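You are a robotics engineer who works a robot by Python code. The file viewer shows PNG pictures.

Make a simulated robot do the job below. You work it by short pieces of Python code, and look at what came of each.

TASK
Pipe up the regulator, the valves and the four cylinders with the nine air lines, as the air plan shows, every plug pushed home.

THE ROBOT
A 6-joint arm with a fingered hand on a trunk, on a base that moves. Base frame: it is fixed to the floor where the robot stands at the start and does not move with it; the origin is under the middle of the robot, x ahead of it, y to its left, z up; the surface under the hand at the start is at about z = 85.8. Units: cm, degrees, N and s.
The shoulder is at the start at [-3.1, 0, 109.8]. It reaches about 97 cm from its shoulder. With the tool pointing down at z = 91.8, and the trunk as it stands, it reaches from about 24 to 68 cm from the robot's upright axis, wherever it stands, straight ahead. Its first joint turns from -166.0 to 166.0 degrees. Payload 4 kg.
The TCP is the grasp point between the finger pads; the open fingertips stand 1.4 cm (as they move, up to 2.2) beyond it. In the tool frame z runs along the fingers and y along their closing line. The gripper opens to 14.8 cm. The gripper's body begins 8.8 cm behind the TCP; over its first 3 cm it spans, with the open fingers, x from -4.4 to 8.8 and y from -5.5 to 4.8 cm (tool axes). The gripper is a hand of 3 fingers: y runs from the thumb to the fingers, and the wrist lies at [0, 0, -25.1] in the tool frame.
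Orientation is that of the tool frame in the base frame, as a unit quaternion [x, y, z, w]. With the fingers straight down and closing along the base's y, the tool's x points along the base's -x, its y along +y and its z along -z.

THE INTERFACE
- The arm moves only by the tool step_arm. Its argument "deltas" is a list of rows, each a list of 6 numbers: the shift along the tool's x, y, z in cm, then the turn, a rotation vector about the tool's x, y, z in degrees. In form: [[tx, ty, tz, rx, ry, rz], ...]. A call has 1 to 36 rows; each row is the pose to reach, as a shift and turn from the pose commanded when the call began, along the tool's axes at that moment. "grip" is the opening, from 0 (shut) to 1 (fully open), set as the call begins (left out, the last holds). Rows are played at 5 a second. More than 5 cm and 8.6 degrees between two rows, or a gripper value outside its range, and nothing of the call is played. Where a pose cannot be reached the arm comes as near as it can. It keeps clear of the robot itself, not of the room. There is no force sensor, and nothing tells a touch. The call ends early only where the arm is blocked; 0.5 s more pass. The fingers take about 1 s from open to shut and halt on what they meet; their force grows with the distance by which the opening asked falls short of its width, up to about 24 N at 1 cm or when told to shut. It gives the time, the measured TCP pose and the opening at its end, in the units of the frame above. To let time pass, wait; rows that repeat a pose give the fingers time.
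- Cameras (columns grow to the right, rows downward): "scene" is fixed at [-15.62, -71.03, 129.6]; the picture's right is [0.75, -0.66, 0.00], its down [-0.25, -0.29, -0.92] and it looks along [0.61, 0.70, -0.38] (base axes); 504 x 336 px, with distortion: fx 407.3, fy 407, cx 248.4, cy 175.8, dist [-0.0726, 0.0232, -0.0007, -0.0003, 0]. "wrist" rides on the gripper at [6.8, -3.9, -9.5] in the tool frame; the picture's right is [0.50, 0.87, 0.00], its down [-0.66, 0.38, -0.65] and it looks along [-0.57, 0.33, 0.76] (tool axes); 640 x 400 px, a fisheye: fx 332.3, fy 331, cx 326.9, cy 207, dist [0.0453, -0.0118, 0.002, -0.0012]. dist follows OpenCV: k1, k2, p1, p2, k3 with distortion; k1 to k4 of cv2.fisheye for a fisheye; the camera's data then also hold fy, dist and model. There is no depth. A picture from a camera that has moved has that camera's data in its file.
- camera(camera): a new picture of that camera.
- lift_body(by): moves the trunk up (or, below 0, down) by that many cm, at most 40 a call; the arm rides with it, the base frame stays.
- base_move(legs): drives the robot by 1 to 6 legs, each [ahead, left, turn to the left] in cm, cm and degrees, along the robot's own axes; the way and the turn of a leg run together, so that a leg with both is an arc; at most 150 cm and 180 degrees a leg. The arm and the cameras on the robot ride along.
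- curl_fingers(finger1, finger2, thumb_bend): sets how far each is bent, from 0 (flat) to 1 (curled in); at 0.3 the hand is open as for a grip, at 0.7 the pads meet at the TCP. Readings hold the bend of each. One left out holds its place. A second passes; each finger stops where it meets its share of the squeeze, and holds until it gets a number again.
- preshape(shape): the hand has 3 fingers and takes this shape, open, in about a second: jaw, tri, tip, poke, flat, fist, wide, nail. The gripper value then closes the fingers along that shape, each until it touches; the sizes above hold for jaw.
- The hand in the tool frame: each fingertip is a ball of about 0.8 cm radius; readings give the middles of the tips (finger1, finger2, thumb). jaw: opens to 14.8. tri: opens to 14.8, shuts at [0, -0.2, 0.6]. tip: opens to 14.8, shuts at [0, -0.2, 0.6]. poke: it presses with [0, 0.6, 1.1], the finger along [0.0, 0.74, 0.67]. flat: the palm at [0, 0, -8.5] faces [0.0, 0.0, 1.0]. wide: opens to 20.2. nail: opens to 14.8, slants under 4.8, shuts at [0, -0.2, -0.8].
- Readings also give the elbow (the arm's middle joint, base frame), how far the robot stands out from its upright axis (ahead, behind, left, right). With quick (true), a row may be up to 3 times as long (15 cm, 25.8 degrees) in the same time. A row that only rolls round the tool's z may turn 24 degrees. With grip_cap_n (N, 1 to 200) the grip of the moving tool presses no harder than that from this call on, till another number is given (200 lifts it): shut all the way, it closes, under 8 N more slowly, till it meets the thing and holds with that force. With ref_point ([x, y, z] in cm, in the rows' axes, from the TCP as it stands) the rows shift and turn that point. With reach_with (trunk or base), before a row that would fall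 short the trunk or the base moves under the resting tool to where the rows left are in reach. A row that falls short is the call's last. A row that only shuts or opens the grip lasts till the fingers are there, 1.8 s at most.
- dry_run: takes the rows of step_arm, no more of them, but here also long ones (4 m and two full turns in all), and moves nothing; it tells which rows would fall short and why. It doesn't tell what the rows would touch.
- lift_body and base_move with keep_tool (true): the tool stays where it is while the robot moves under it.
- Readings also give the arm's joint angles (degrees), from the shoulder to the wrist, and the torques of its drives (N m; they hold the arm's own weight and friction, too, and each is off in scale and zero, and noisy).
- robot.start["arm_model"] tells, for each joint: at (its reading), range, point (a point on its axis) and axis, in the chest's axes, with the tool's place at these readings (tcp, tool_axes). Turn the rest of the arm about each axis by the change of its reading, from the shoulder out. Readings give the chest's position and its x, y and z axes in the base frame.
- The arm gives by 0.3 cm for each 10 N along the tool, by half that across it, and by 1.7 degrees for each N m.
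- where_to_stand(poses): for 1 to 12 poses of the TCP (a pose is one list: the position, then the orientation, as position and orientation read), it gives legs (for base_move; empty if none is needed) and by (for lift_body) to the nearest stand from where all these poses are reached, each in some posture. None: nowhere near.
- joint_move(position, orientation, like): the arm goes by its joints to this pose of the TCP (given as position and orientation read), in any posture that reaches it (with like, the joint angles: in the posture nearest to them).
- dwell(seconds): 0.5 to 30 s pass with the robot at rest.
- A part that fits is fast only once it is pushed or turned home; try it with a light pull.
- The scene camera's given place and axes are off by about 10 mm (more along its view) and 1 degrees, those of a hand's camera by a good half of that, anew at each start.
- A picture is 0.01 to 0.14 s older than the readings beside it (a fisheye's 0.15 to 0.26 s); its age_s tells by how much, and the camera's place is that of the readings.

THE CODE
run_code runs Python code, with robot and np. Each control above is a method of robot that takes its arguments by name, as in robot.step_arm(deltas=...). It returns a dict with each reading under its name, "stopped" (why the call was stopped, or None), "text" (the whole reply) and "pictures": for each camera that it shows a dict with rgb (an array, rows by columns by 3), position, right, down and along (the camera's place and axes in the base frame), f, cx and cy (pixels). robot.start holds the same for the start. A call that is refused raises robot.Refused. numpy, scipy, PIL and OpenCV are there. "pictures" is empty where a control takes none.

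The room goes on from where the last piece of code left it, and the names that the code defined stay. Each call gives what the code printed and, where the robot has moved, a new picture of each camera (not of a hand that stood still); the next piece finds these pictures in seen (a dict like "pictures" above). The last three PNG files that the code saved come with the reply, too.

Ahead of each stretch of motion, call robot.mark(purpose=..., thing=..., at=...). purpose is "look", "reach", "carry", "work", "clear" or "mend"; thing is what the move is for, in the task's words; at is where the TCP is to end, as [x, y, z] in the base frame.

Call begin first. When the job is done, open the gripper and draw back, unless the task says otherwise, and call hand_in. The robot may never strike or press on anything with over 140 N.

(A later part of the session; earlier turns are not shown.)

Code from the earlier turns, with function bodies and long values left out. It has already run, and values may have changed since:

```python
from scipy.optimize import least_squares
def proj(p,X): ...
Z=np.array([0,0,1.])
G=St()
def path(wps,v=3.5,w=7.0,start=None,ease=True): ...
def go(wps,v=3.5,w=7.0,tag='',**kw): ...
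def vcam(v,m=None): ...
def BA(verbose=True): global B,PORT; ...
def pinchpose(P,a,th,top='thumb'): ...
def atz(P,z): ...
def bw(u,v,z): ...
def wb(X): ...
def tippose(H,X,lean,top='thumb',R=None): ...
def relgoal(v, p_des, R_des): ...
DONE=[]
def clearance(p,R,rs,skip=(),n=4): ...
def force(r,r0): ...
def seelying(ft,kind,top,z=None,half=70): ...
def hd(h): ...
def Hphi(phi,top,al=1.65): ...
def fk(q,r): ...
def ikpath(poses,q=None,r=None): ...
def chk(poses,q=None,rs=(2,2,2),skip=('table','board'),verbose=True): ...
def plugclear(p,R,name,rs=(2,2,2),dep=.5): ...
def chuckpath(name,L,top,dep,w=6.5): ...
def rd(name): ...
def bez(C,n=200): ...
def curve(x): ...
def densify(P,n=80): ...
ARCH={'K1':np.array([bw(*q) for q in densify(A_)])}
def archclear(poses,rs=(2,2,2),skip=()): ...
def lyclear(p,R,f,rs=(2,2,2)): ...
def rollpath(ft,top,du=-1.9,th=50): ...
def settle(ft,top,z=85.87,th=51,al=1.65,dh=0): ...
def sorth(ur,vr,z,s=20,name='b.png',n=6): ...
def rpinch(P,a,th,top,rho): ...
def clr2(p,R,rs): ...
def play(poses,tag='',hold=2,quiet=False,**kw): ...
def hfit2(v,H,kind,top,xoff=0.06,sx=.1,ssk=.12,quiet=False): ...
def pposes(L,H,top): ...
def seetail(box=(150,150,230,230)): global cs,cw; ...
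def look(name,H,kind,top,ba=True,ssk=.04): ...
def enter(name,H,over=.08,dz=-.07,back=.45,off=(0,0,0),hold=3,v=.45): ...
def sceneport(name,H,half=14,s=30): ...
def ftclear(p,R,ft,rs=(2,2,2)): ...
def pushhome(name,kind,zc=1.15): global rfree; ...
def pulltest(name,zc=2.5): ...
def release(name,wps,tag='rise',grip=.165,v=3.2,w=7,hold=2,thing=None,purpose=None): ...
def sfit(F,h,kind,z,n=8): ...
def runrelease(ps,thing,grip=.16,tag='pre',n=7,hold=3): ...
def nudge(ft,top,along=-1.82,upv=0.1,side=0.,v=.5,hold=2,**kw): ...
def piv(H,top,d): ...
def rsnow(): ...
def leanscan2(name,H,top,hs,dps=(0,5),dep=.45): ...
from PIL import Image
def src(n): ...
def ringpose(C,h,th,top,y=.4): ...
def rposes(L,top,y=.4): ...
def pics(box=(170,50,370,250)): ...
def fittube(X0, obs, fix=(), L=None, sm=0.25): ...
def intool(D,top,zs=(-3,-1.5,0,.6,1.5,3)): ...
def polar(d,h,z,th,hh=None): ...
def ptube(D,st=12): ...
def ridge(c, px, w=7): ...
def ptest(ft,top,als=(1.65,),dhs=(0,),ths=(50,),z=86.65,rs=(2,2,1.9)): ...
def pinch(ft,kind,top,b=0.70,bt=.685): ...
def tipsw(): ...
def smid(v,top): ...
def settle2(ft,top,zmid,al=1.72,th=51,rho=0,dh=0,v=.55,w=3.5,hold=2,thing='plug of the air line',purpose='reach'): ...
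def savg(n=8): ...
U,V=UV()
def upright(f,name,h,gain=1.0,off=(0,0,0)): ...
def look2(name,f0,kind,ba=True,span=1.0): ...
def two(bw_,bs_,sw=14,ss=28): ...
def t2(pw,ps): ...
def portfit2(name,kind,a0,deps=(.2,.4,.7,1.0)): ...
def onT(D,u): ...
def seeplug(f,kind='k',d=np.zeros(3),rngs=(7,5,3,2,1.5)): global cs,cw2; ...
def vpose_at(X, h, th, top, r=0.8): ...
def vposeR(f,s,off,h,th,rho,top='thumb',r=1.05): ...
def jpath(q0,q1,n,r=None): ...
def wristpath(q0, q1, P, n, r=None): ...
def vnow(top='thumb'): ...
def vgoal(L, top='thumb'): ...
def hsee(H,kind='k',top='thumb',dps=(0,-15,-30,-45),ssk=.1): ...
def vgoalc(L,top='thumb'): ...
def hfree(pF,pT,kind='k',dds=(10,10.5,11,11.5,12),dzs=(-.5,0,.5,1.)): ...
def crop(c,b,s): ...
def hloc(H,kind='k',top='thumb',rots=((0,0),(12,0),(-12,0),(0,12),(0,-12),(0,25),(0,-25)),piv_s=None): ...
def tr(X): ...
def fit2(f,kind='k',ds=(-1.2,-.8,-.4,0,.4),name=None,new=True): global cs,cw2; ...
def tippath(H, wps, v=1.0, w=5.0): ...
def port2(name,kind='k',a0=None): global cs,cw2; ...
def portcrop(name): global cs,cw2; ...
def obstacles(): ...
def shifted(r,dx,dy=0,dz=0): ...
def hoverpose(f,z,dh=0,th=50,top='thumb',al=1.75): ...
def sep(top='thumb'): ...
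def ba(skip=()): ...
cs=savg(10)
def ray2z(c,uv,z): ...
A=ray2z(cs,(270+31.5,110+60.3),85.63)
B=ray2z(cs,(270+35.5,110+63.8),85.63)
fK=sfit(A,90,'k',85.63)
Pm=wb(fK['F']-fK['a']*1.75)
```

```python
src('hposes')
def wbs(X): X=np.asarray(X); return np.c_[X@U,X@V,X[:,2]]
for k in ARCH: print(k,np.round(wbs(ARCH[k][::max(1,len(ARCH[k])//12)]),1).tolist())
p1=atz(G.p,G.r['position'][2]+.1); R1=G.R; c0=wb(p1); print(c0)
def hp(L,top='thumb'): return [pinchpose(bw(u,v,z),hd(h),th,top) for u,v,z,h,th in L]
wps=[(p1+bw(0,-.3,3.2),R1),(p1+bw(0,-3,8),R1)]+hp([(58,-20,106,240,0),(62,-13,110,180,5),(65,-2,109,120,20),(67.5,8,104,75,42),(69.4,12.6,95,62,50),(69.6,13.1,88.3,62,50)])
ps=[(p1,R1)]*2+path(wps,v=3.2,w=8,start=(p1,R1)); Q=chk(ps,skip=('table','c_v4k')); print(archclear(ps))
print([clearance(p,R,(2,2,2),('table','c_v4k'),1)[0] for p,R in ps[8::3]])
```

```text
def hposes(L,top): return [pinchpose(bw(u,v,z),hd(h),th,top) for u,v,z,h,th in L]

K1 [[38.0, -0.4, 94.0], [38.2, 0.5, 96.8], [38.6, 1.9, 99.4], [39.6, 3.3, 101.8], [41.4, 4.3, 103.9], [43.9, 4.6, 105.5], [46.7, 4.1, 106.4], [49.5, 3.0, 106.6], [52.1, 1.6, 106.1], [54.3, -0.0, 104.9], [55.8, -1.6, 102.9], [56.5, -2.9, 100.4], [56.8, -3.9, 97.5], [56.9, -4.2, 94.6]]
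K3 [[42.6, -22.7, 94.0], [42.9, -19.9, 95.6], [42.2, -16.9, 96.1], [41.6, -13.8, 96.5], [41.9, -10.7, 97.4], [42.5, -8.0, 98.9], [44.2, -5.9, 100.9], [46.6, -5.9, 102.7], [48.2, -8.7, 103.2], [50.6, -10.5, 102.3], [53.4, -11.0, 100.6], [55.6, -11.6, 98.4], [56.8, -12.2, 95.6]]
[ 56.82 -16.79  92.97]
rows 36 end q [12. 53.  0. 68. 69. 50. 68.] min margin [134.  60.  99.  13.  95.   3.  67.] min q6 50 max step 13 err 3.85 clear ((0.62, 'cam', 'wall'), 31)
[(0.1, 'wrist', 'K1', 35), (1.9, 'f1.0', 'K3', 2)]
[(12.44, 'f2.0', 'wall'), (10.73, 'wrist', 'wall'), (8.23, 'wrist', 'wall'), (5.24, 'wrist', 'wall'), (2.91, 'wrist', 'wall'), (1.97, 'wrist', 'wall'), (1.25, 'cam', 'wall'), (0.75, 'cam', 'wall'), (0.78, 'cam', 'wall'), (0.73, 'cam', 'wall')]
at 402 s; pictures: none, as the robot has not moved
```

```python
wps=[(p1+bw(0,-.3,3.2),R1),(p1+bw(0,-3,8),R1)]+hp([(57.5,-20,105.5,240,0),(59.5,-15,107,180,0),(62,-7,107,120,5),(65,3,104.5,78,25),(68.3,11,98,62,46),(69.4,13,92,62,50),(69.4,13.1,88.3,62,50)])
ps=[(p1,R1)]*2+path(wps,v=3.2,w=8,start=(p1,R1)); Q=chk(ps,skip=('table','c_v4k')); print(archclear(ps))
print([clearance(p,R,(2,2,2),('table','c_v4k'),1)[0] for p,R in ps[8::3]]); print(np.round(Q[::3,:7]))
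```

```text
rows 37 end q [13. 52.  0. 69. 70. 50. 67.] min margin [134.  66.  99.  37.  94.  24.  67.] min q6 50 max step 10 err 0.02 clear ((0.62, 'f2.2', 'sol4'), 0)
[(-0.0, 'wrist', 'K1', 36), (1.9, 'f1.0', 'K3', 2)]
[(12.19, 'f1.2', 'P_v3k'), (12.25, 'f1.2', 'P_v3k'), (12.21, 'f1.2', 'P_v3k'), (11.18, 'wrist', 'wall'), (9.56, 'wrist', 'wall'), (7.8, 'cam', 'wall'), (4.35, 'cam', 'wall'), (2.2, 'cam', 'wall'), (1.62, 'cam', 'wall'), (0.93, 'cam', 'wall')]
[[  26.   40.    0.   73.    4.   60. -103.]
 [  27.   37.    0.   69.    4.   66. -104.]
 [  30.   36.    0.   60.    5.   76.  -92.]
 [  29.   36.    0.   56.    4.   80.  -68.]
 [  27.   36.    0.   56.    4.   81.  -42.]
 [  24.   36.    0.   55.    4.   81.  -16.]
 [  22.   38.    0.   50.    4.   85.   10.]
 [  19.   41.    0.   45.    6.   89.   36.]
 [  17.   44.    0.   39.   11.   91.   61.]
 [  17.   44.    0.   43.   22.   86.   81.]
 [  15.   41.    0.   58.   37.   69.   90.]
 [  13.   44.    0.   70.   61.   52.   77.]
 [  13.   52.    0.   69.   70.   50.   67.]]
at 402 s; pictures: none, as the robot has not moved
```

```python
DONE.append('v4k')
robot.mark(purpose='clear',thing='air line at valve 4 black port',at=(p1+Z*8).tolist())
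runrelease(ps,'other plug of the black air line',grip=.165,n=7)
pics((230,90,400,240)); fK2=seelying(fK,'k','thumb',85.63)
```

```text
t 410.5 pos [70.56, 1.47, 89.24] err [-0.08  0.03 -0.06] rot err [ 0.05  0.16 -0.08] gap 2.45 stopped None
  tips [[1.83, 0.97, 0.59], [-1.84, 1.04, 0.59], [0.06, -1.98, 0.58]] bend [0.63, 0.63, 0.64] 
  q [12.5, 52.4, 0.0, 68.9, 69.4, 49.7, 67.5] tau [0.59, -26.47, -0.02, -6.45, 0.51, 0.19, 0.07]
lying [69.75 14.95 85.62] heading 78.9 phi 40.0 skew -16.9 | along -2.00 up 2.46 side 0.12 n [20] rms 0.48
at 411 s; pictures: scene, wrist, w.png, s.png, a.png
```

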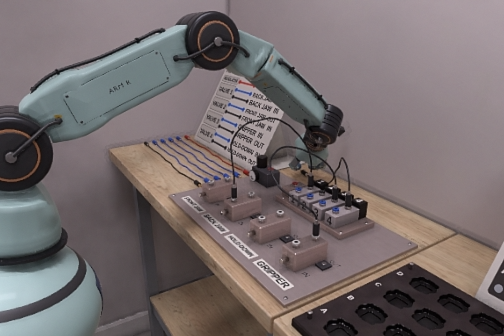

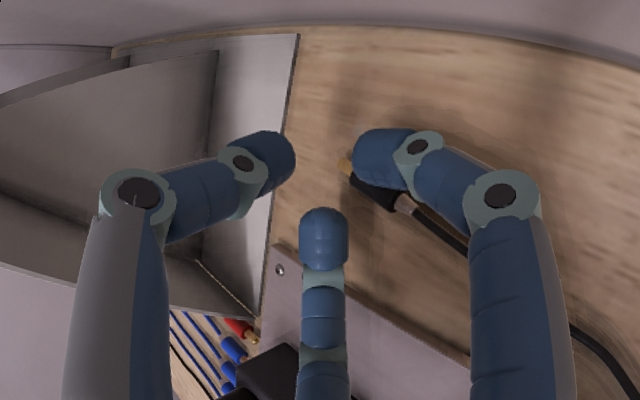

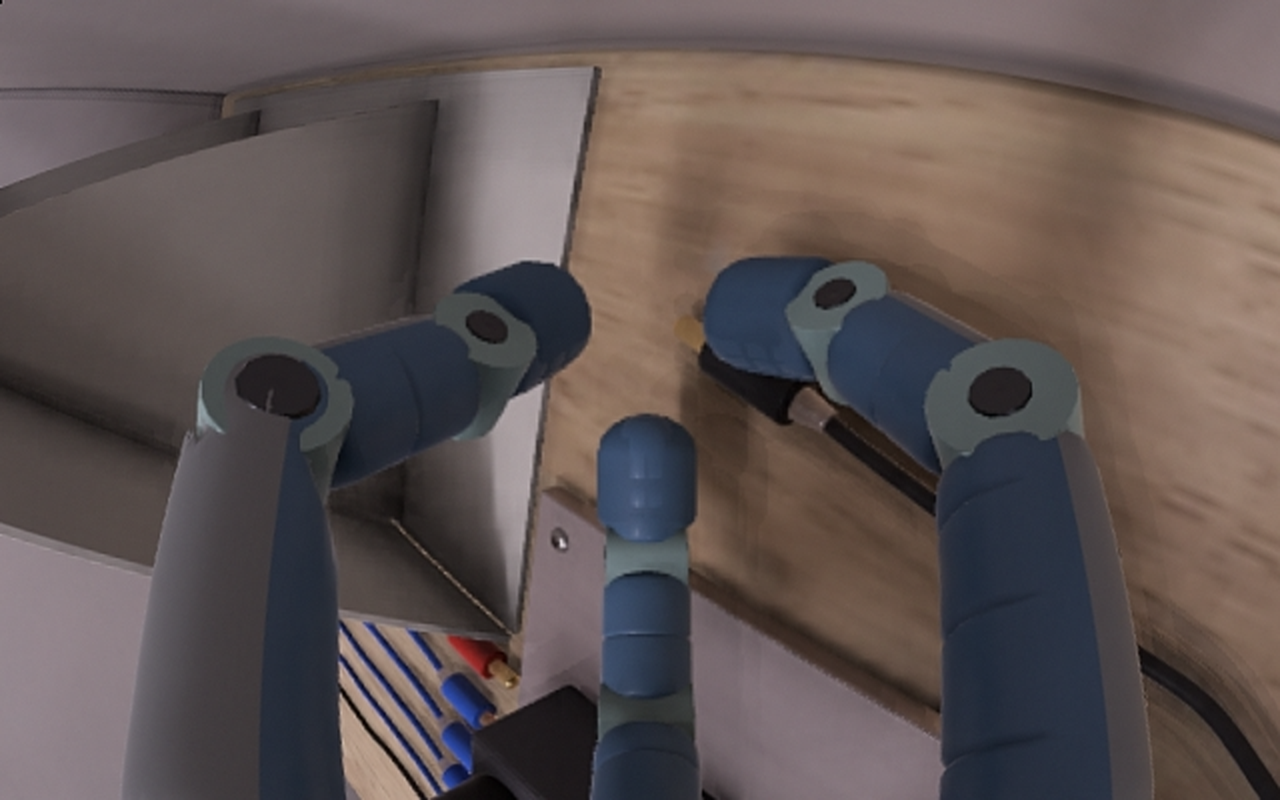

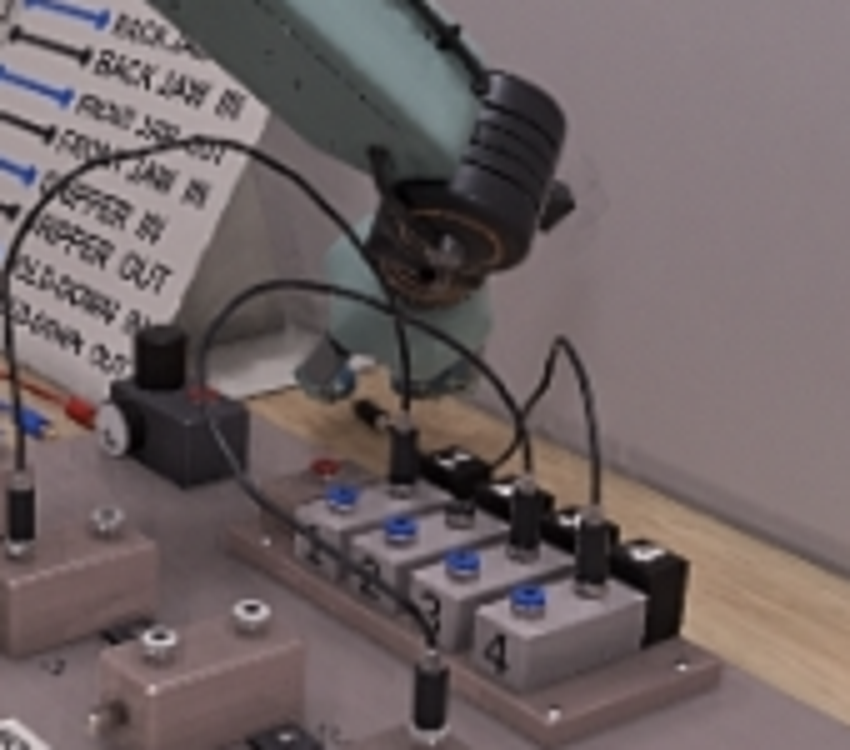

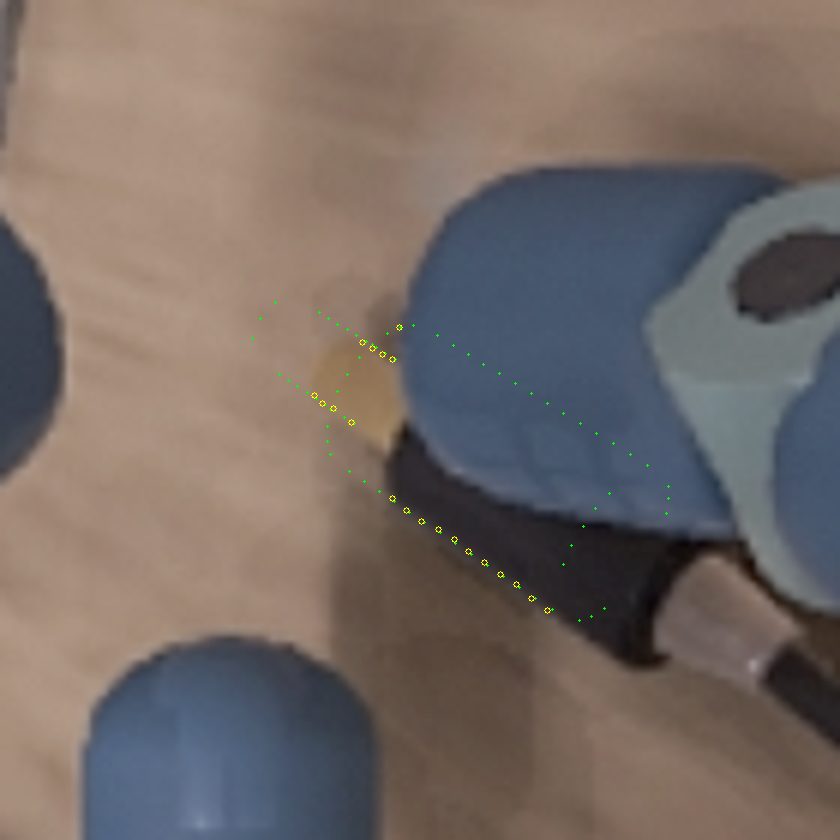

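```python
fK2=seelying(dict(fK2,F=fK2['F']-fK2['a']*.65),'k','thumb',85.63)
c=vcam(G.views[-1]); print('cam',wb(c['position']))
def wray2z(c,uv,z,x0=(70,0)):
    so=least_squares(lambda x:proj(c,np.array([x[0],x[1],z]))-np.array(uv),x0); return np.array([*so.x,z])
for uv in [(350,26),(420,29),(500,40),(580,57),(300,34)]: print(uv,wb(wray2z(c,uv,85.0,(75,0))))
for uv in [(415,213),(440,231),(466,249),(575,331),(605,351),(635,395)]: print('tube',wb(wray2z(c,uv,85.3,(68,-3))))
```

```text
lying [69.63 14.31 85.64] heading 78.3 phi 39.9 skew -16.3 | along -1.34 up 2.44 side 0.11 n [31] rms 0.73
cam [72.94  5.98 97.91]
(350, 26) [76.47 17.01 85.  ]
(420, 29) [76.5  13.15 85.  ]
(500, 40) [76.45  9.63 85.  ]
(580, 57) [76.43  6.56 85.  ]
(300, 34) [76.   20.51 85.  ]
tube [68.79 11.27 85.3 ]
tube [68.5   9.97 85.3 ]
tube [68.25  8.68 85.3 ]
tube [67.1   3.36 85.3 ]
tube [66.89  1.85 85.3 ]
tube [65.77 -0.45 85.3 ]
at 411 s; pictures: a.png
```

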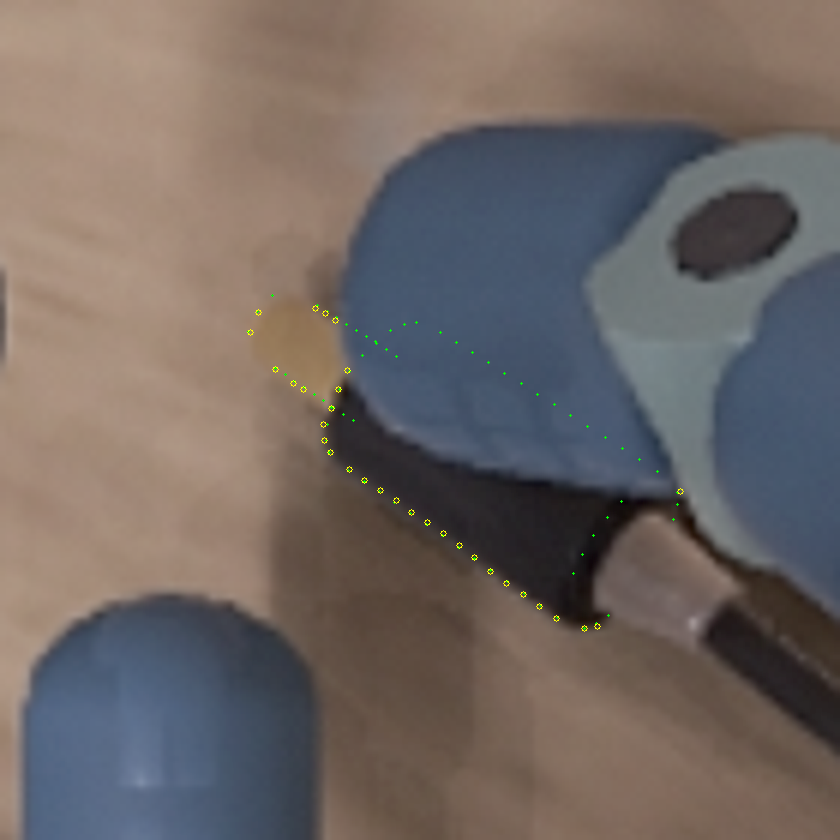

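```python
r0=G.r
ft=dict(fK2,F=fK2['F']+bw(-.25,.05,0))
vw=G.views[-1]
a=hd(69); _,R=rpinch(ft['F'],a,51,'thumb',0); Pm=atz(ft['F']-ft['a']*1.72,85.92); p=Pm-R.apply(smid(vw,'thumb'))
print(clearance(p,R,rsnow(),('table',),3),lyclear(p,R,fK2,rsnow()))
pg,Rg=relgoal(vw,p,R); d=pg-G.p; print(wb(d))
robot.mark(purpose='reach',thing='other plug of the black air line',at=pg.tolist())
go([(pg-Z*d[2]*.55+bw(.2,0,0),Rg),(pg,Rg)],v=.55,w=3.5,tag='settle',grip=.155)
print(force(G.r,r0)); fK3=seelying(fK2,'k','thumb',85.63)
```

```text
[(0.39, 'cam', 'wall'), (0.44, 'f2.1', 'board'), (4.47, 'palm', 'VB')] (0.05, 'f1.2')
[-0.26 -0.35 -2.16]
t 412.2 pos [70.22, 1.11, 87.12] err [-0.11 -0.03 -0.01] rot err [-0.04  0.1  -0.08] gap 2.23 stopped None
  tips [[1.79, 1.05, 0.62], [-1.67, 0.95, 0.63], [0.03, -1.95, 0.6]] bend [0.63, 0.64, 0.64] 
  q [13.8, 57.9, 0.0, 61.8, 66.5, 56.6, 65.2] tau [0.94, -27.16, -0.11, -6.47, 0.63, 0.26, 0.01]
[ 0.25  0.39 -0.99]
lying [69.58 14.25 85.59] heading 80.3 phi 38.6 skew -11.4 | along -1.70 up 0.31 side 0.18 n [35] rms 1.07
at 412 s; pictures: scene, wrist, a.png
```

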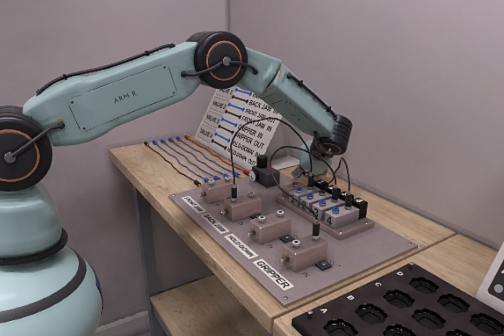

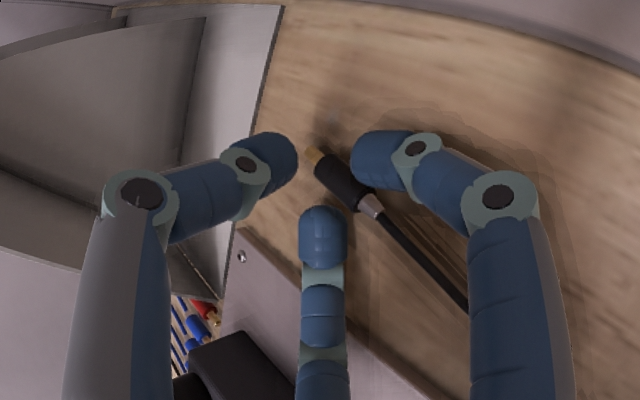

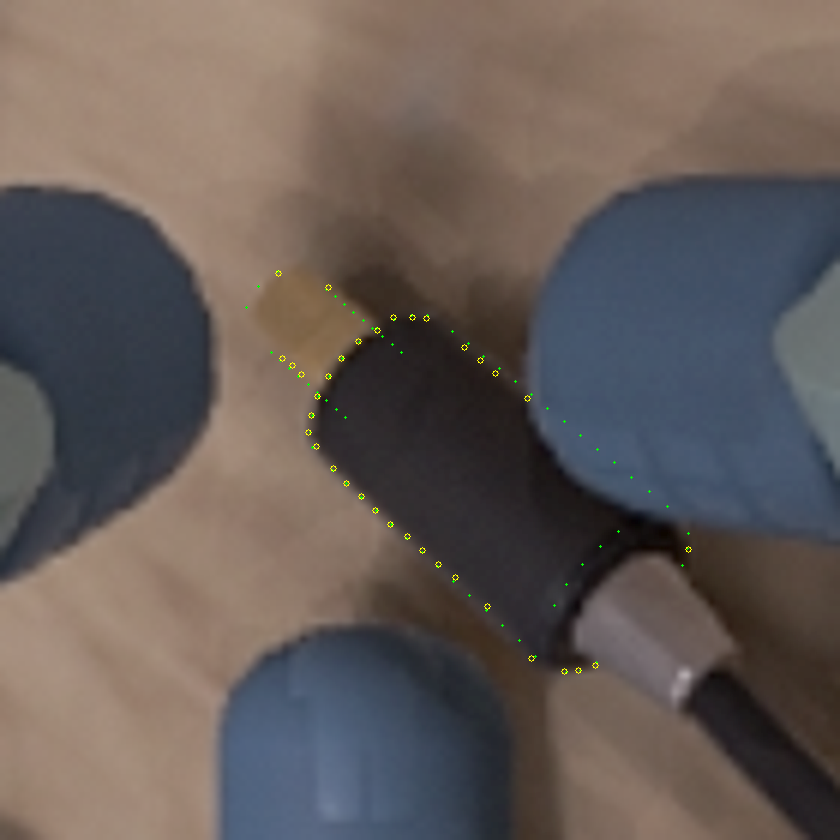

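```python
r1=G.r
play([(G.p-Z*.14+bw(0,.03,0),G.R)],tag='settle',hold=2)
print(force(G.r,r1),force(G.r,r0)); fK3=seelying(fK3,'k','thumb',85.62)
```

```text
t 412.9 pos [70.28, 1.01, 87.06] err [-0.05 -0.16  0.07] rot err [-0.05  0.05  0.02] gap 2.22 stopped None
  tips [[1.79, 1.05, 0.62], [-1.67, 0.95, 0.63], [0.03, -1.95, 0.6]] bend [0.64, 0.64, 0.64] 
  q [13.8, 57.9, 0.0, 61.8, 66.6, 56.5, 65.1] tau [1.22, -26.39, 0.1, -6.37, 0.55, 0.23, 0.0]
[0.1  0.18 0.52] [ 0.35  0.58 -0.47]
lying [69.53 14.33 85.53] heading 80.6 phi 38.6 skew -11.7 | along -1.77 up 0.29 side 0.15 n [40] rms 1.28
at 413 s; pictures: scene, wrist, a.png
```

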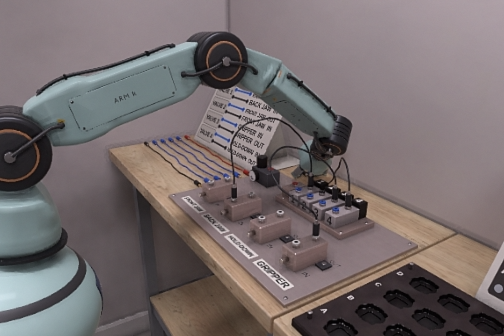

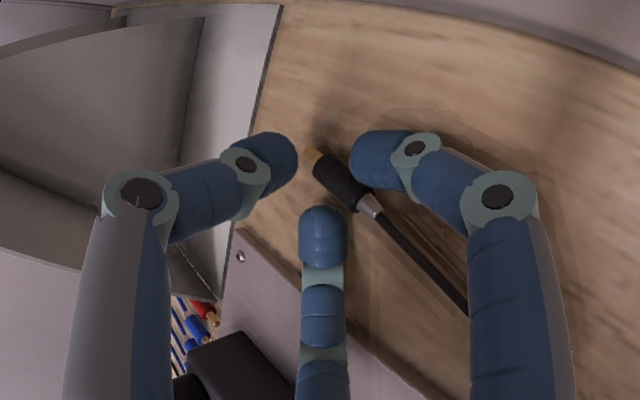

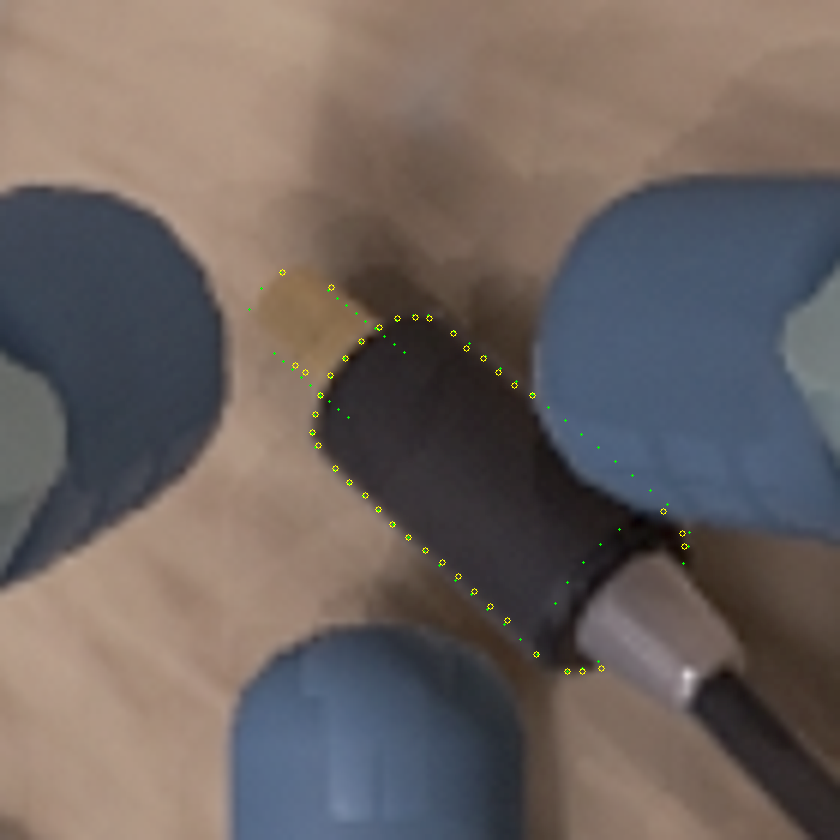

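```python
play([(G.p-Z*.15+bw(0,.06,0),G.R)],tag='settle',hold=2)
print(force(G.r,r1),force(G.r,r0)); fK3=seelying(fK3,'k','thumb',85.58)
```

```text
t 414.0 pos [70.3, 1.18, 86.88] err [-0.04 -0.05  0.04] rot err [-0.05  0.05  0.02] gap 2.2 stopped None
  tips [[1.71, 0.83, 0.48], [-1.64, 0.81, 0.61], [0.03, -1.95, 0.6]] bend [0.64, 0.65, 0.64] 
  q [13.7, 58.1, 0.0, 61.7, 66.7, 56.4, 65.0] tau [0.58, -23.9, -0.12, -5.94, 0.18, 0.22, 0.08]
[ 0.32 -0.71  3.13] [ 0.57 -0.32  2.13]
lying [69.57 14.33 85.57] heading 79.5 phi 38.9 skew -10.6 | along -1.59 up 0.34 side 0.18 n [34] rms 1.06
at 414 s; pictures: scene, wrist, a.png
```

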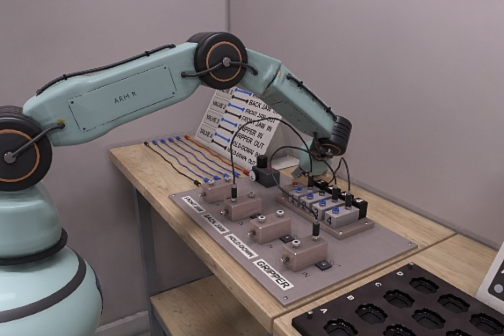

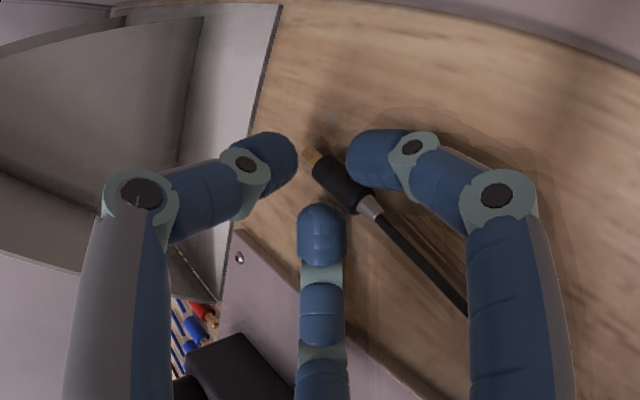

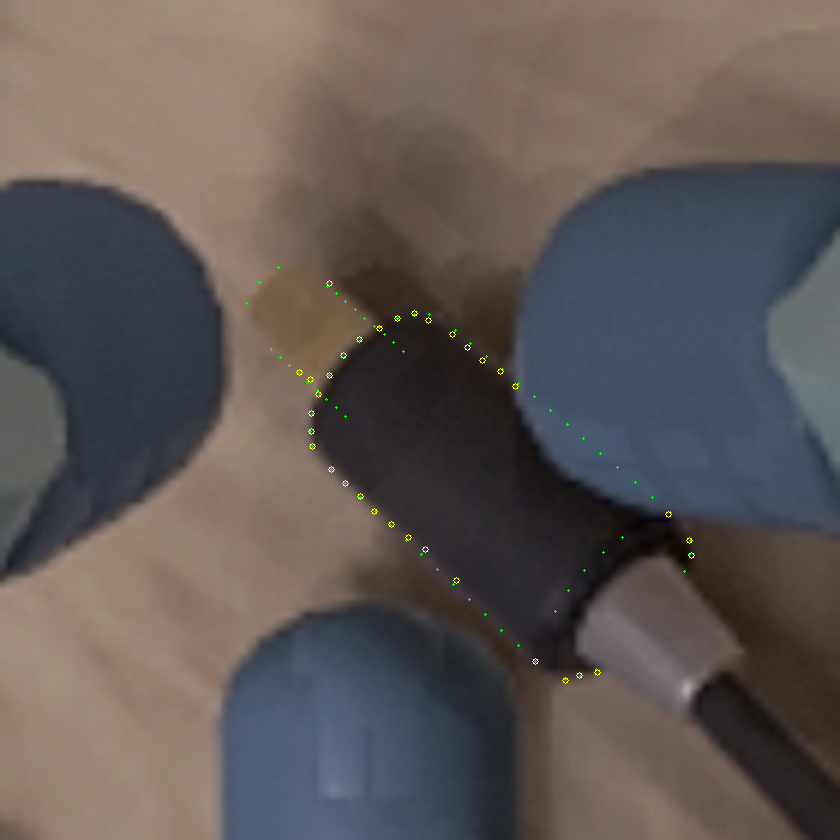

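```python
H=pinch(fK3,'k','thumb'); print(sep(),force(G.r,r1))
```

```text
t 414.9 pos [70.28, 1.22, 86.86] err [-0.06 -0.01  0.02] rot err [-0.05  0.05  0.02] gap 1.42 stopped None
  tips [[1.29, 0.7, 0.68], [-1.21, 0.64, 0.87], [0.03, -1.95, 0.6]] bend [0.66, 0.66, 0.64] 
  q [13.7, 58.1, 0.0, 61.7, 66.7, 56.4, 65.0] tau [0.88, -24.31, 0.11, -5.74, 0.21, 0.05, -0.01]
r [1.47 1.37 1.95]
in hand F [-0.22 -0.05  2.15] a [-0.19 -0.57  0.8 ] phi 35.6 skew -10.8 | along -1.56 up 0.21 side 0.03 n [23] rms 0.69
2.51 [-0.15 -0.34  3.21]
at 415 s; pictures: scene, wrist, a.png
```

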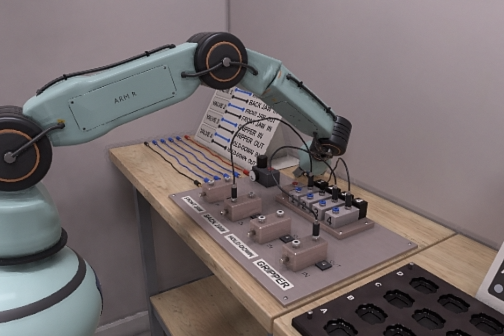

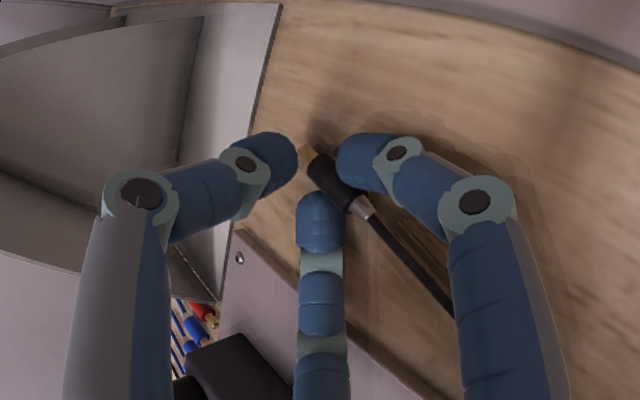

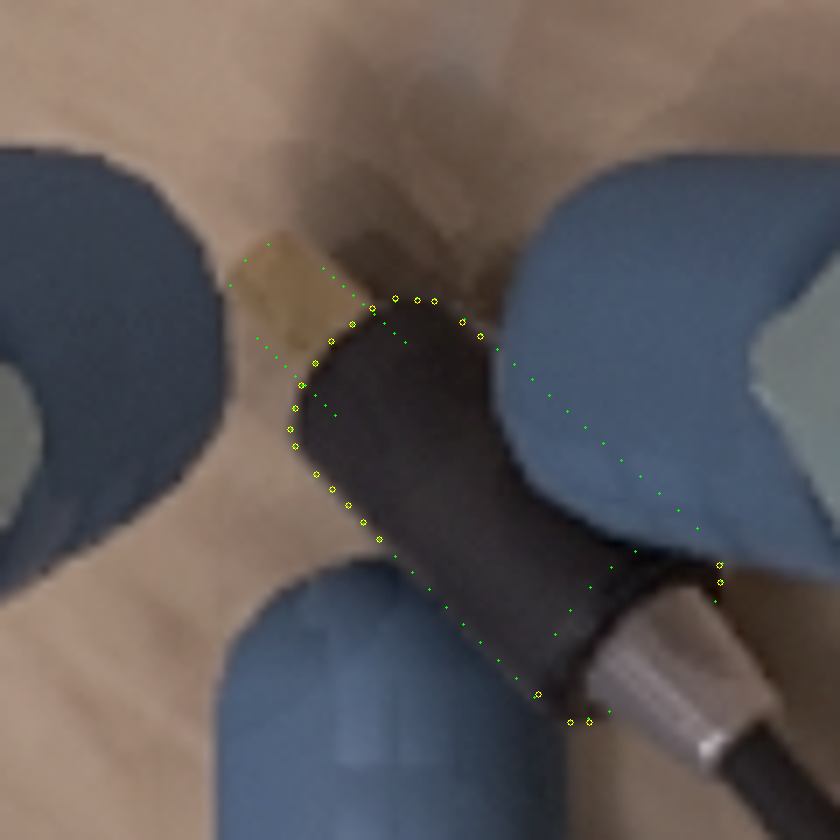

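```python
robot.mark(purpose='carry',thing='other plug of the black air line to HOLD-DOWN OUT',at=(PORT['HDout']+Z*3).tolist())
p0=G.p.copy()
play([(p0+bw(du,dv,dz),G.R) for du,dv,dz in [(0,0,.4),(-.05,-.05,1.0),(-.15,-.2,1.8),(-.3,-.4,2.6)]],tag='lift',hold=1)
print(sep()); H=hsee(H,'k','thumb',dps=(0,-10,10)); pics((230,90,400,240))
```

```text
t 416.1 pos [69.98, 0.77, 89.48] err [-0.   -0.11  0.04] rot err [-0.07  0.   -0.13] gap 1.63 stopped None
  tips [[1.46, 0.87, 0.8], [-1.11, 0.57, 1.0], [0.03, -1.95, 0.6]] bend [0.64, 0.66, 0.64] 
  q [14.3, 55.1, 0.0, 63.5, 65.9, 57.3, 66.1] tau [0.77, -25.89, 0.12, -7.14, 0.59, 0.34, 0.1]
2.6
in hand F [0.27 0.17 2.36] a [ 0.03 -0.5   0.86] phi 30.3 skew 2.0 | along -1.54 up 0.27 side 0.04 n [28] rms 0.84
in hand F [0.27 0.18 2.35] a [ 0.03 -0.49  0.87] phi 29.4 skew 1.5 | along -1.53 up 0.25 side 0.06 n [26] rms 0.87
in hand F [0.03 0.3  2.61] a [-0.14 -0.39  0.91] phi 23.4 skew -7.8 | along -1.74 up 0.29 side 0.09 n [15] rms 0.68
BEST phi 30.3 skew 2.0 | along -1.54 up 0.27 side 0.04 n [28] rms 0.84 world F [69.73 13.99 87.78] [ 0.39  0.91 -0.15] r [1.7  1.25 1.95]
at 416 s; pictures: scene, wrist, a.png, w.png, s.png
```

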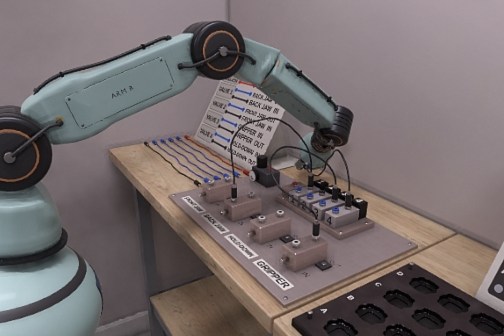

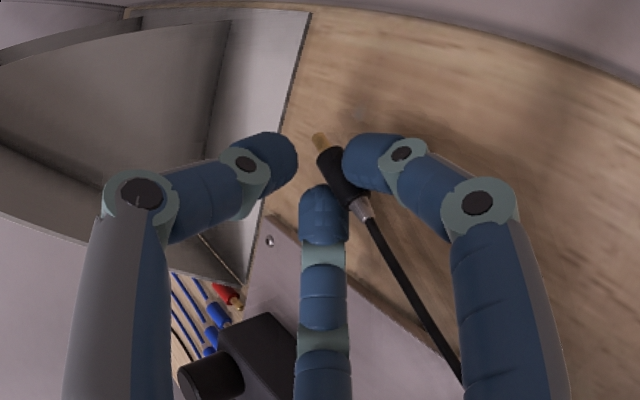

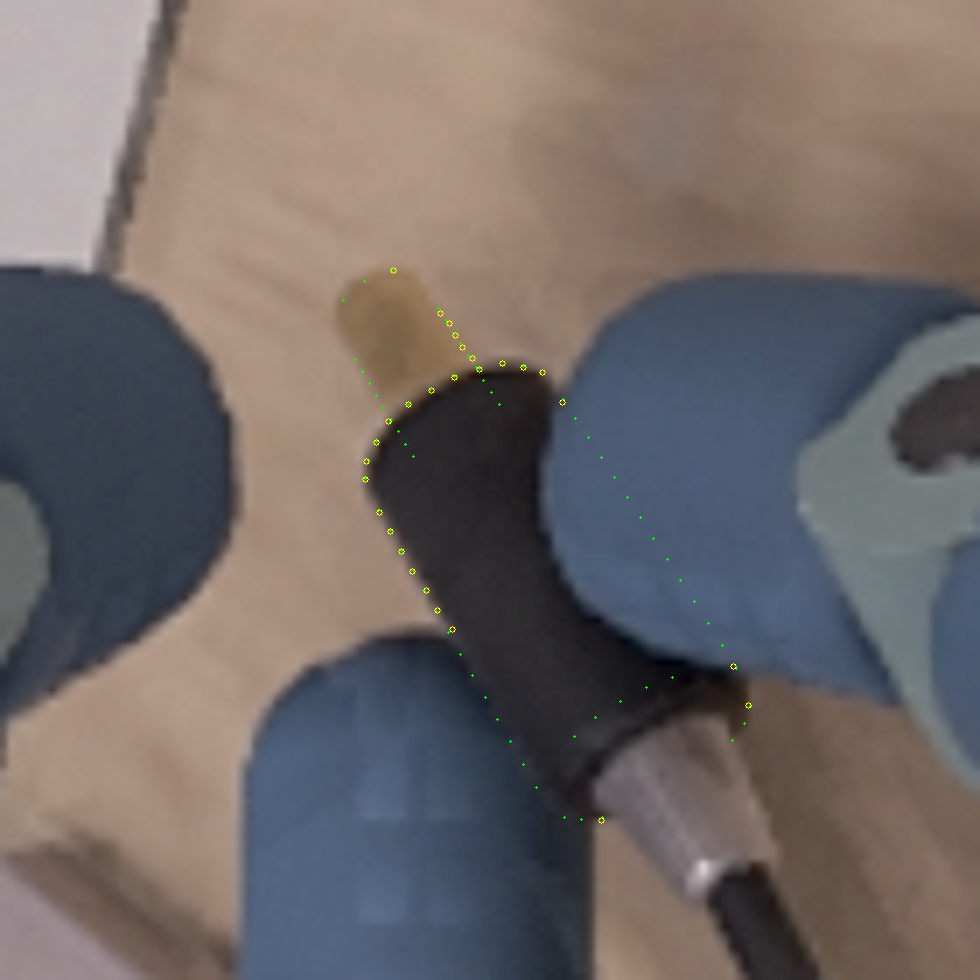

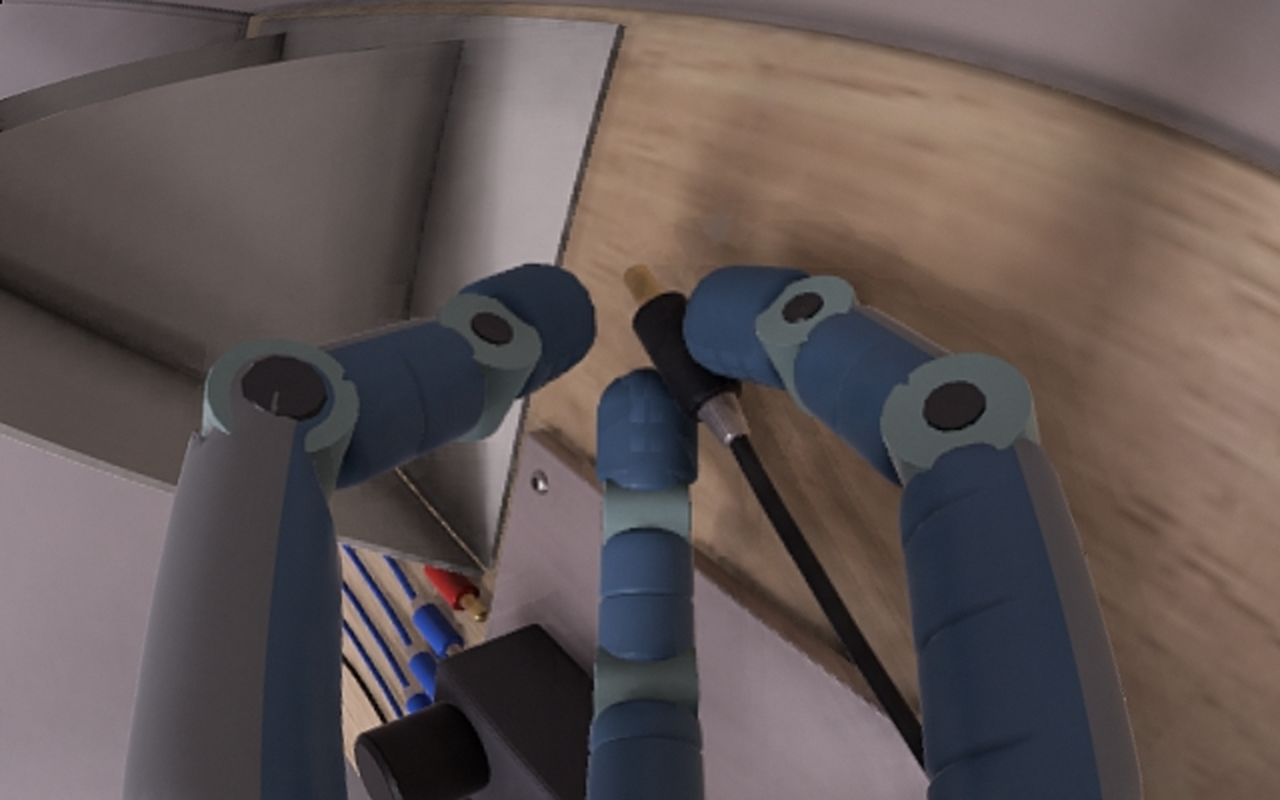

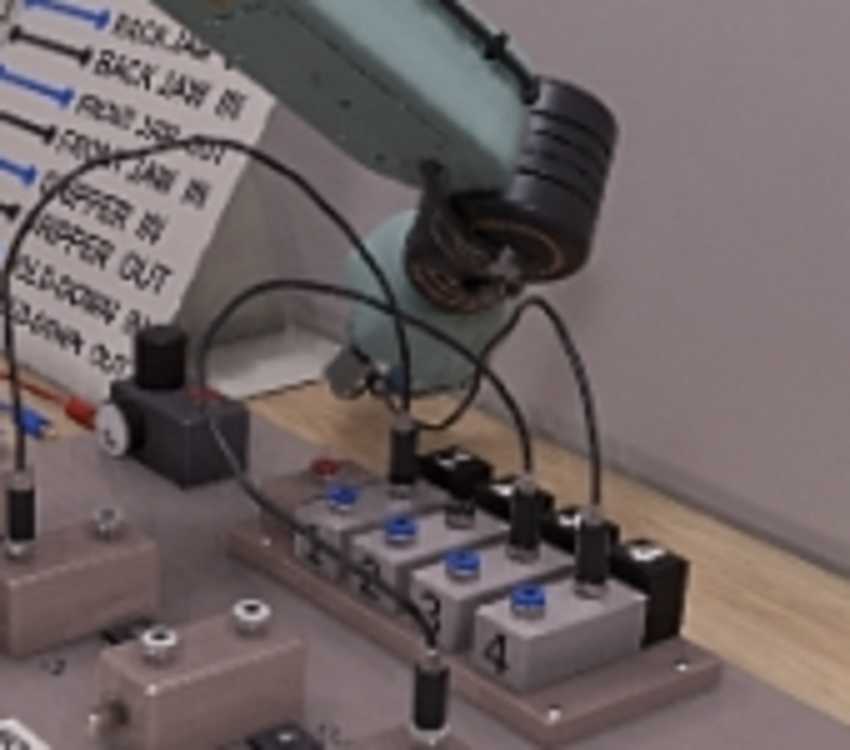

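```python
for i,v in enumerate(G.views):
    t=v['tips']; r=np.hypot(t[:,0],t[:,1])
    if r[0]<1.8 and r[1]<1.8 and r[2]>1.5 or v['tag'] in('pinch',): print(i,v['tag'],'t%.0f'%v['r'].get('time',0),'sep %.2f'%np.linalg.norm(t[0]-t[1]),np.round(r,2),'z',np.round(t[:2,2],2),np.round(wb(v['p']),1))
```

```text
2 pre1 t0 sep 3.03 [1.74 1.79 1.84] z [0.64 0.62] [32.9 22.8 92.4]
11 pinch t0 sep 2.58 [1.37 1.46 2.03] z [0.82 0.81] [31.5 23.  86.8]
12 lift2 t0 sep 2.59 [1.43 1.52 2.03] z [0.84 0.83] [29.  10.9 98. ]
13 preins t0 sep 2.59 [1.43 1.52 2.03] z [0.84 0.83] [38.1 -1.8 96.6]
22 pinch t0 sep 1.28 [0.76 0.58 2.32] z [0.6  0.59] [41.6 -5.9 88.4]
27 pinch t0 sep 2.58 [1.4  1.58 1.91] z [0.74 0.76] [41.5 -4.8 89.4]
28 preins t0 sep 2.54 [1.54 1.48 1.91] z [0.66 0.94] [38.  -1.4 95.1]
29 servo t0 sep 2.54 [1.54 1.48 1.91] z [0.66 0.94] [38.4 -1.2 93.8]
30 servo t0 sep 2.44 [1.64 1.45 1.91] z [0.73 0.89] [38.4 -1.3 93.1]
31 settled t0 sep 2.44 [1.64 1.45 1.91] z [0.73 0.89] [38.4 -1.3 93.1]
32 shift t0 sep 2.48 [1.64 1.31 1.91] z [0.73 0.9 ] [38.  -1.6 93.7]
33 in t0 sep 2.48 [1.69 1.37 1.91] z [0.66 0.9 ] [37.9 -1.6 92.9]
34 servo t0 sep 2.45 [1.56 1.36 1.91] z [0.68 0.9 ] [38. -2. 93.]
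35 in t0 sep 2.29 [1.56 1.28 1.91] z [0.68 0.86] [38.2 -1.6 92.7]
36 in2 t0 sep 2.31 [1.63 1.28 1.91] z [0.72 0.86] [38.3 -1.9 92.5]
37 straighten t0 sep 2.16 [1.52 1.21 1.91] z [0.67 1.01] [38.  -2.2 92.4]
50 pinch t0 sep 2.91 [1.95 1.43 1.27] z [0.54 1.04] [31.5 33.  86.9]
66 pinch t0 sep 2.43 [1.39 1.33 1.95] z [0.76 0.65] [34.7 22.6 86.9]
67 carry t0 sep 2.48 [1.55 1.33 1.95] z [0.8  0.65] [ 30.  -15.4  96.8]
68 carry t0 sep 1.83 [1.15 1.14 1.95] z [0.7  0.62] [ 26.8 -25.4 100. ]
73 pinch t0 sep 2.51 [0.55 2.03 1.95] z [0.53 0.99] [ 26.8 -21.1  86.7]
78 down t0 sep 2.11 [0.95 1.37 1.95] z [0.74 0.73] [ 31.5 -21.4  88. ]
82 pinch t0 sep 2.55 [1.41 1.41 1.91] z [0.73 0.7 ] [ 31.6 -22.   87.6]
83 carry t0 sep 2.63 [1.47 1.49 1.91] z [0.67 0.86] [ 26.  -30.   94.2]
84 hover GRout t0 sep 2.52 [1.38 1.49 1.91] z [0.7  0.86] [ 43.2 -23.8  95.4]
85 servo t0 sep 2.52 [1.38 1.49 1.91] z [0.7  0.86] [ 42.8 -24.1  94.6]
86 enter t0 sep 2.52 [1.38 1.49 1.91] z [0.7  0.86] [ 43.  -23.7  93.8]
87 in t0 sep 2.38 [1.42 1.38 1.91] z [0.87 0.75] [ 43.  -23.7  93.6]
88 in t0 sep 1.83 [1.2  1.12 1.91] z [0.88 0.95] [ 42.8 -24.1  93.3]
96 pinch t0 sep 3.15 [1.97 1.84 0.32] z [0.58 1.02] [30.1  9.7 87.7]
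99 pinch t0 sep 3.15 [1.91 1.85 0.32] z [0.58 1.1 ] [30.4 10.2 87.8]
123 pinch t0 sep 2.16 [1.78 0.79 1.72] z [0.56 0.69] [30.9  8.9 87.7]
127 pinch t0 sep 2.60 [1.78 1.5  1.  ] z [0.56 0.75] [30.3  7.5 87.6]
128 pinch t0 sep 2.62 [1.78 1.48 1.04] z [0.56 0.79] [31.   7.4 87.6]
129 pinch t0 sep 2.79 [1.78 1.85 0.79] z [0.56 0.87] [30.9  7.5 87.6]
130 pinch t0 sep 2.81 [1.78 1.83 1.45] z [0.56 0.89] [30.9  7.5 87.6]
133 pinch t0 sep 2.30 [1.64 0.91 1.88] z [0.81 0.74] [31.3  8.1 87.6]
136 even t0 sep 1.67 [0.44 1.36 1.88] z [0.35 0.7 ] [30.7  8.  88.4]
139 pinch t0 sep 2.17 [1.48 0.77 1.88] z [0.89 0.56] [30.5  8.3 87.8]
140 drag t0 sep 2.18 [1.62 0.72 1.88] z [0.95 0.64] [31.6  8.8 87.7]
144 pinch t0 sep 2.46 [1.44 1.36 1.88] z [0.77 0.79] [31.9  8.9 87.7]
145 hover v3k t0 sep 2.54 [1.52 1.36 1.88] z [0.83 0.85] [ 55.5 -12.6  96.6]
146 servo t0 sep 2.54 [1.52 1.36 1.88] z [0.83 0.85] [ 55.7 -11.8  95.3]
147 servo t0 sep 2.36 [1.52 1.25 1.88] z [0.83 0.78] [ 55.7 -11.8  94.4]
148 dropped t0 sep 1.70 [1.3  0.8  1.88] z [0.77 0.78] [ 55.7 -11.8  94.4]
150 ring t0 sep 2.91 [1.77 1.67 2.11] z [0.59 0.62] [ 50.5 -10.7  91.5]
152 V t0 sep 1.49 [0.93 0.72 2.11] z [0.61 0.53] [ 50.2 -10.6  91. ]
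162 hover t0 sep 2.92 [1.75 1.76 1.74] z [0.61 0.59] [49.8 -8.2 93.6]
163 settle t0 sep 2.92 [1.75 1.76 1.74] z [0.61 0.59] [51.  -8.7 92.3]
164 pinch t0 sep 1.91 [1.02 1.04 1.74] z [0.68 0.7 ] [51.  -8.7 92.3]
165 drag t0 sep 1.91 [1.02 1.04 1.74] z [0.68 0.7 ] [47.9 -8.9 92.3]
166 drag t0 sep 1.91 [1.02 1.04 1.74] z [0.68 0.7 ] [47.1 -9.2 92.3]
167 open t0 sep 3.00 [1.74 1.76 1.74] z [0.55 0.62] [47.1 -9.2 92.3]
168 hover t0 sep 3.00 [1.74 1.76 8.6 ] z [0.55 0.62] [48.1 -9.5 90.4]
169 settle t0 sep 2.74 [1.56 1.54 8.6 ] z [0.7 0.7] [48.  -9.4 87.7]
171 pinch t0 sep 2.63 [1.37 1.45 8.6 ] z [0.76 0.86] [49.8 -9.5 87.7]
172 pivot t0 sep 2.28 [0.58 1.72 8.6 ] z [1.06 1.08] [49.6 -9.5 89. ]
173 over t0 sep 1.42 [0.46 1.07 8.6 ] z [0.88 0.97] [ 46.4 -11.8  92.2]
174 over t0 sep 1.33 [0.46 1.01 8.6 ] z [0.88 1.01] [ 55.7 -10.5  92.7]
175 hover t0 sep 2.96 [1.64 1.77 8.6 ] z [0.65 0.5 ] [48.  -9.4 89.8]
176 settle t0 sep 2.77 [1.69 1.43 8.6 ] z [0.54 0.58] [47.9 -9.2 87.7]
177 pinch t0 sep 1.68 [0.62 1.17 8.6 ] z [0.69 0.81] [48.  -9.3 87.5]
178 lift t0 sep 1.86 [1.07 1.   8.6 ] z [0.75 0.58] [ 47.8 -10.1  90.1]
179 lift t0 sep 1.86 [1.07 1.   8.6 ] z [0.75 0.58] [ 47.4 -10.5  92.5]
180 lift t0 sep 1.86 [1.07 1.   8.6 ] z [0.75 0.58] [ 48.  -10.4  94.4]
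181 ring t0 sep 1.86 [1.07 1.   1.91] z [0.75 0.58] [ 48.  -10.4  94.4]
194 pinch t0 sep 2.65 [1.51 1.41 1.96] z [0.8  0.79] [ 71.5 -27.2  86.8]
198 pinch t0 sep 2.58 [1.5  1.4  1.84] z [0.78 0.87] [ 71.5 -27.4  86.9]
199 lift t0 sep 2.48 [1.41 1.46 1.84] z [0.99 0.88] [ 70.8 -27.4  89.3]
200 hover t0 sep 2.54 [1.38 1.47 1.84] z [0.91 0.79] [ 56.9 -18.2  95.5]
201 servo t0 sep 2.54 [1.38 1.47 1.84] z [0.91 0.79] [ 56.8 -18.3  94.2]
202 enter t0 sep 2.37 [1.42 1.45 1.84] z [1.01 0.89] [ 56.5 -18.2  93.5]
203 press t0 sep 2.37 [1.42 1.45 1.84] z [1.01 0.89] [ 56.9 -18.1  93.3]
211 pinch t0 sep 2.51 [1.47 1.37 1.95] z [0.68 0.87] [69.1 12.9 86.9]
212 lift t0 sep 2.60 [1.7  1.25 1.95] z [0.8 1. ] [68.9 12.4 89.5]
at 416 s; pictures: none, as the robot has not moved
```

```python
def ikp(p,R,q0):
    return ikpath([(p,R)]*6,q=q0)[-1]
H45=piv(H,'thumb',14)
for L in (110,140,160,180,200,215,235,250,270):
    p,R=tippose(H45,PORT['HDout']-Z*.4,hd(L)); sols=[]
    for q0 in ([20,20,0,110,60,40,0],[20,20,0,110,-60,40,60],[20,20,0,110,90,40,-120],[20,20,0,110,-60,-40,0]):
        q=ikp(p,R,q0); q[4:7]=(q[4:7]+180)%360-180; s=np.round(q).astype(int).tolist()
        if not any(np.abs(np.array(s)-np.array(t)).max()<3 for t in sols): sols.append(s)
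    print(L,clearance(p,R,rsnow(),skip=('c_HDout',),n=2),archclear([(p,R)],rsnow()),sols)
```

```text
110 [(0.95, 'th.2', 'HD'), (1.64, 'th.0', 'P_BJin')] [(-0.7, 'palm', 'K1', 0), (-0.5, 'f1.0', 'K3', 0)] [[0, 21, 0, 123, -69, 48, 139, 0], [0, 21, 0, 123, 111, -48, -41, 0]]
140 [(0.82, 'th.2', 'HD'), (1.13, 'th.2', 'c_HDin')] [(-1.1, 'cam', 'K1', 0), (-0.0, 'f1.0', 'K3', 0)] [[6, 14, 0, 139, -113, 34, 153, 0], [6, 14, 0, 139, 67, -34, -27, 0]]
160 [(-0.05, 'th.2', 'c_HDin'), (0.67, 'th.1', 'HD')] [(0.3, 'f2.1', 'K3', 0), (1.4, 'cam', 'K1', 0)] [[17, 11, 0, 146, 22, -30, -8, 0], [17, 11, 0, 146, -158, 30, 172, 0]]
180 [(-0.41, 'th.1', 'c_HDin'), (0.67, 'th.1', 'HD')] [(-0.4, 'f2.1', 'K3', 0), (5.7, 'cam', 'K1', 0)] [[30, 12, 0, 146, 154, 32, -169, 0], [30, 12, 0, 146, -26, -32, 11, 0]]
200 [(0.14, 'th.2', 'c_HDin'), (0.67, 'th.1', 'HD')] [(-1.1, 'f2.1', 'K3', 0), (7.3, 'f1.0', 'K1', 0)] [[41, 16, 0, 140, 115, 39, -157, 0], [41, 16, 0, 140, -65, -39, 23, 0]]
215 [(0.82, 'th.2', 'HD'), (1.08, 'th.2', 'c_HDin')] [(-0.1, 'f2.1', 'K3', 0), (8.2, 'f1.0', 'K1', 0)] [[45, 19, 0, 133, 93, 45, -151, 0], [45, 19, 0, 133, -87, -45, 29, 0]]
235 [(0.94, 'th.2', 'HD'), (2.29, 'th.2', 'c_HDin')] [(1.1, 'f2.1', 'K3', 0), (9.1, 'f1.1', 'K1', 0)] [[48, 25, 0, 120, 71, 55, -148, 0], [48, 25, 0, 120, -109, -55, 32, 0]]
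250 [(0.98, 'th.2', 'HD'), (2.43, 'th.0', 'GR')] [(1.5, 'f1.1', 'K3', 0), (9.8, 'f1.1', 'K1', 0)] [[47, 30, 0, 110, 58, 63, -148, 0], [47, 30, 0, 111, -122, -63, 32, 0]]
270 [(0.88, 'th.0', 'P_GRout'), (1.0, 'th.2', 'HD')] [(-0.8, 'th.0', 'K3', 0), (10.8, 'f1.2', 'K1', 0)] [[44, 36, 0, 97, 45, 74, -150, 0], [44, 36, 0, 97, -135, -74, 30, 0]]
at 416 s; pictures: none, as the robot has not moved
```

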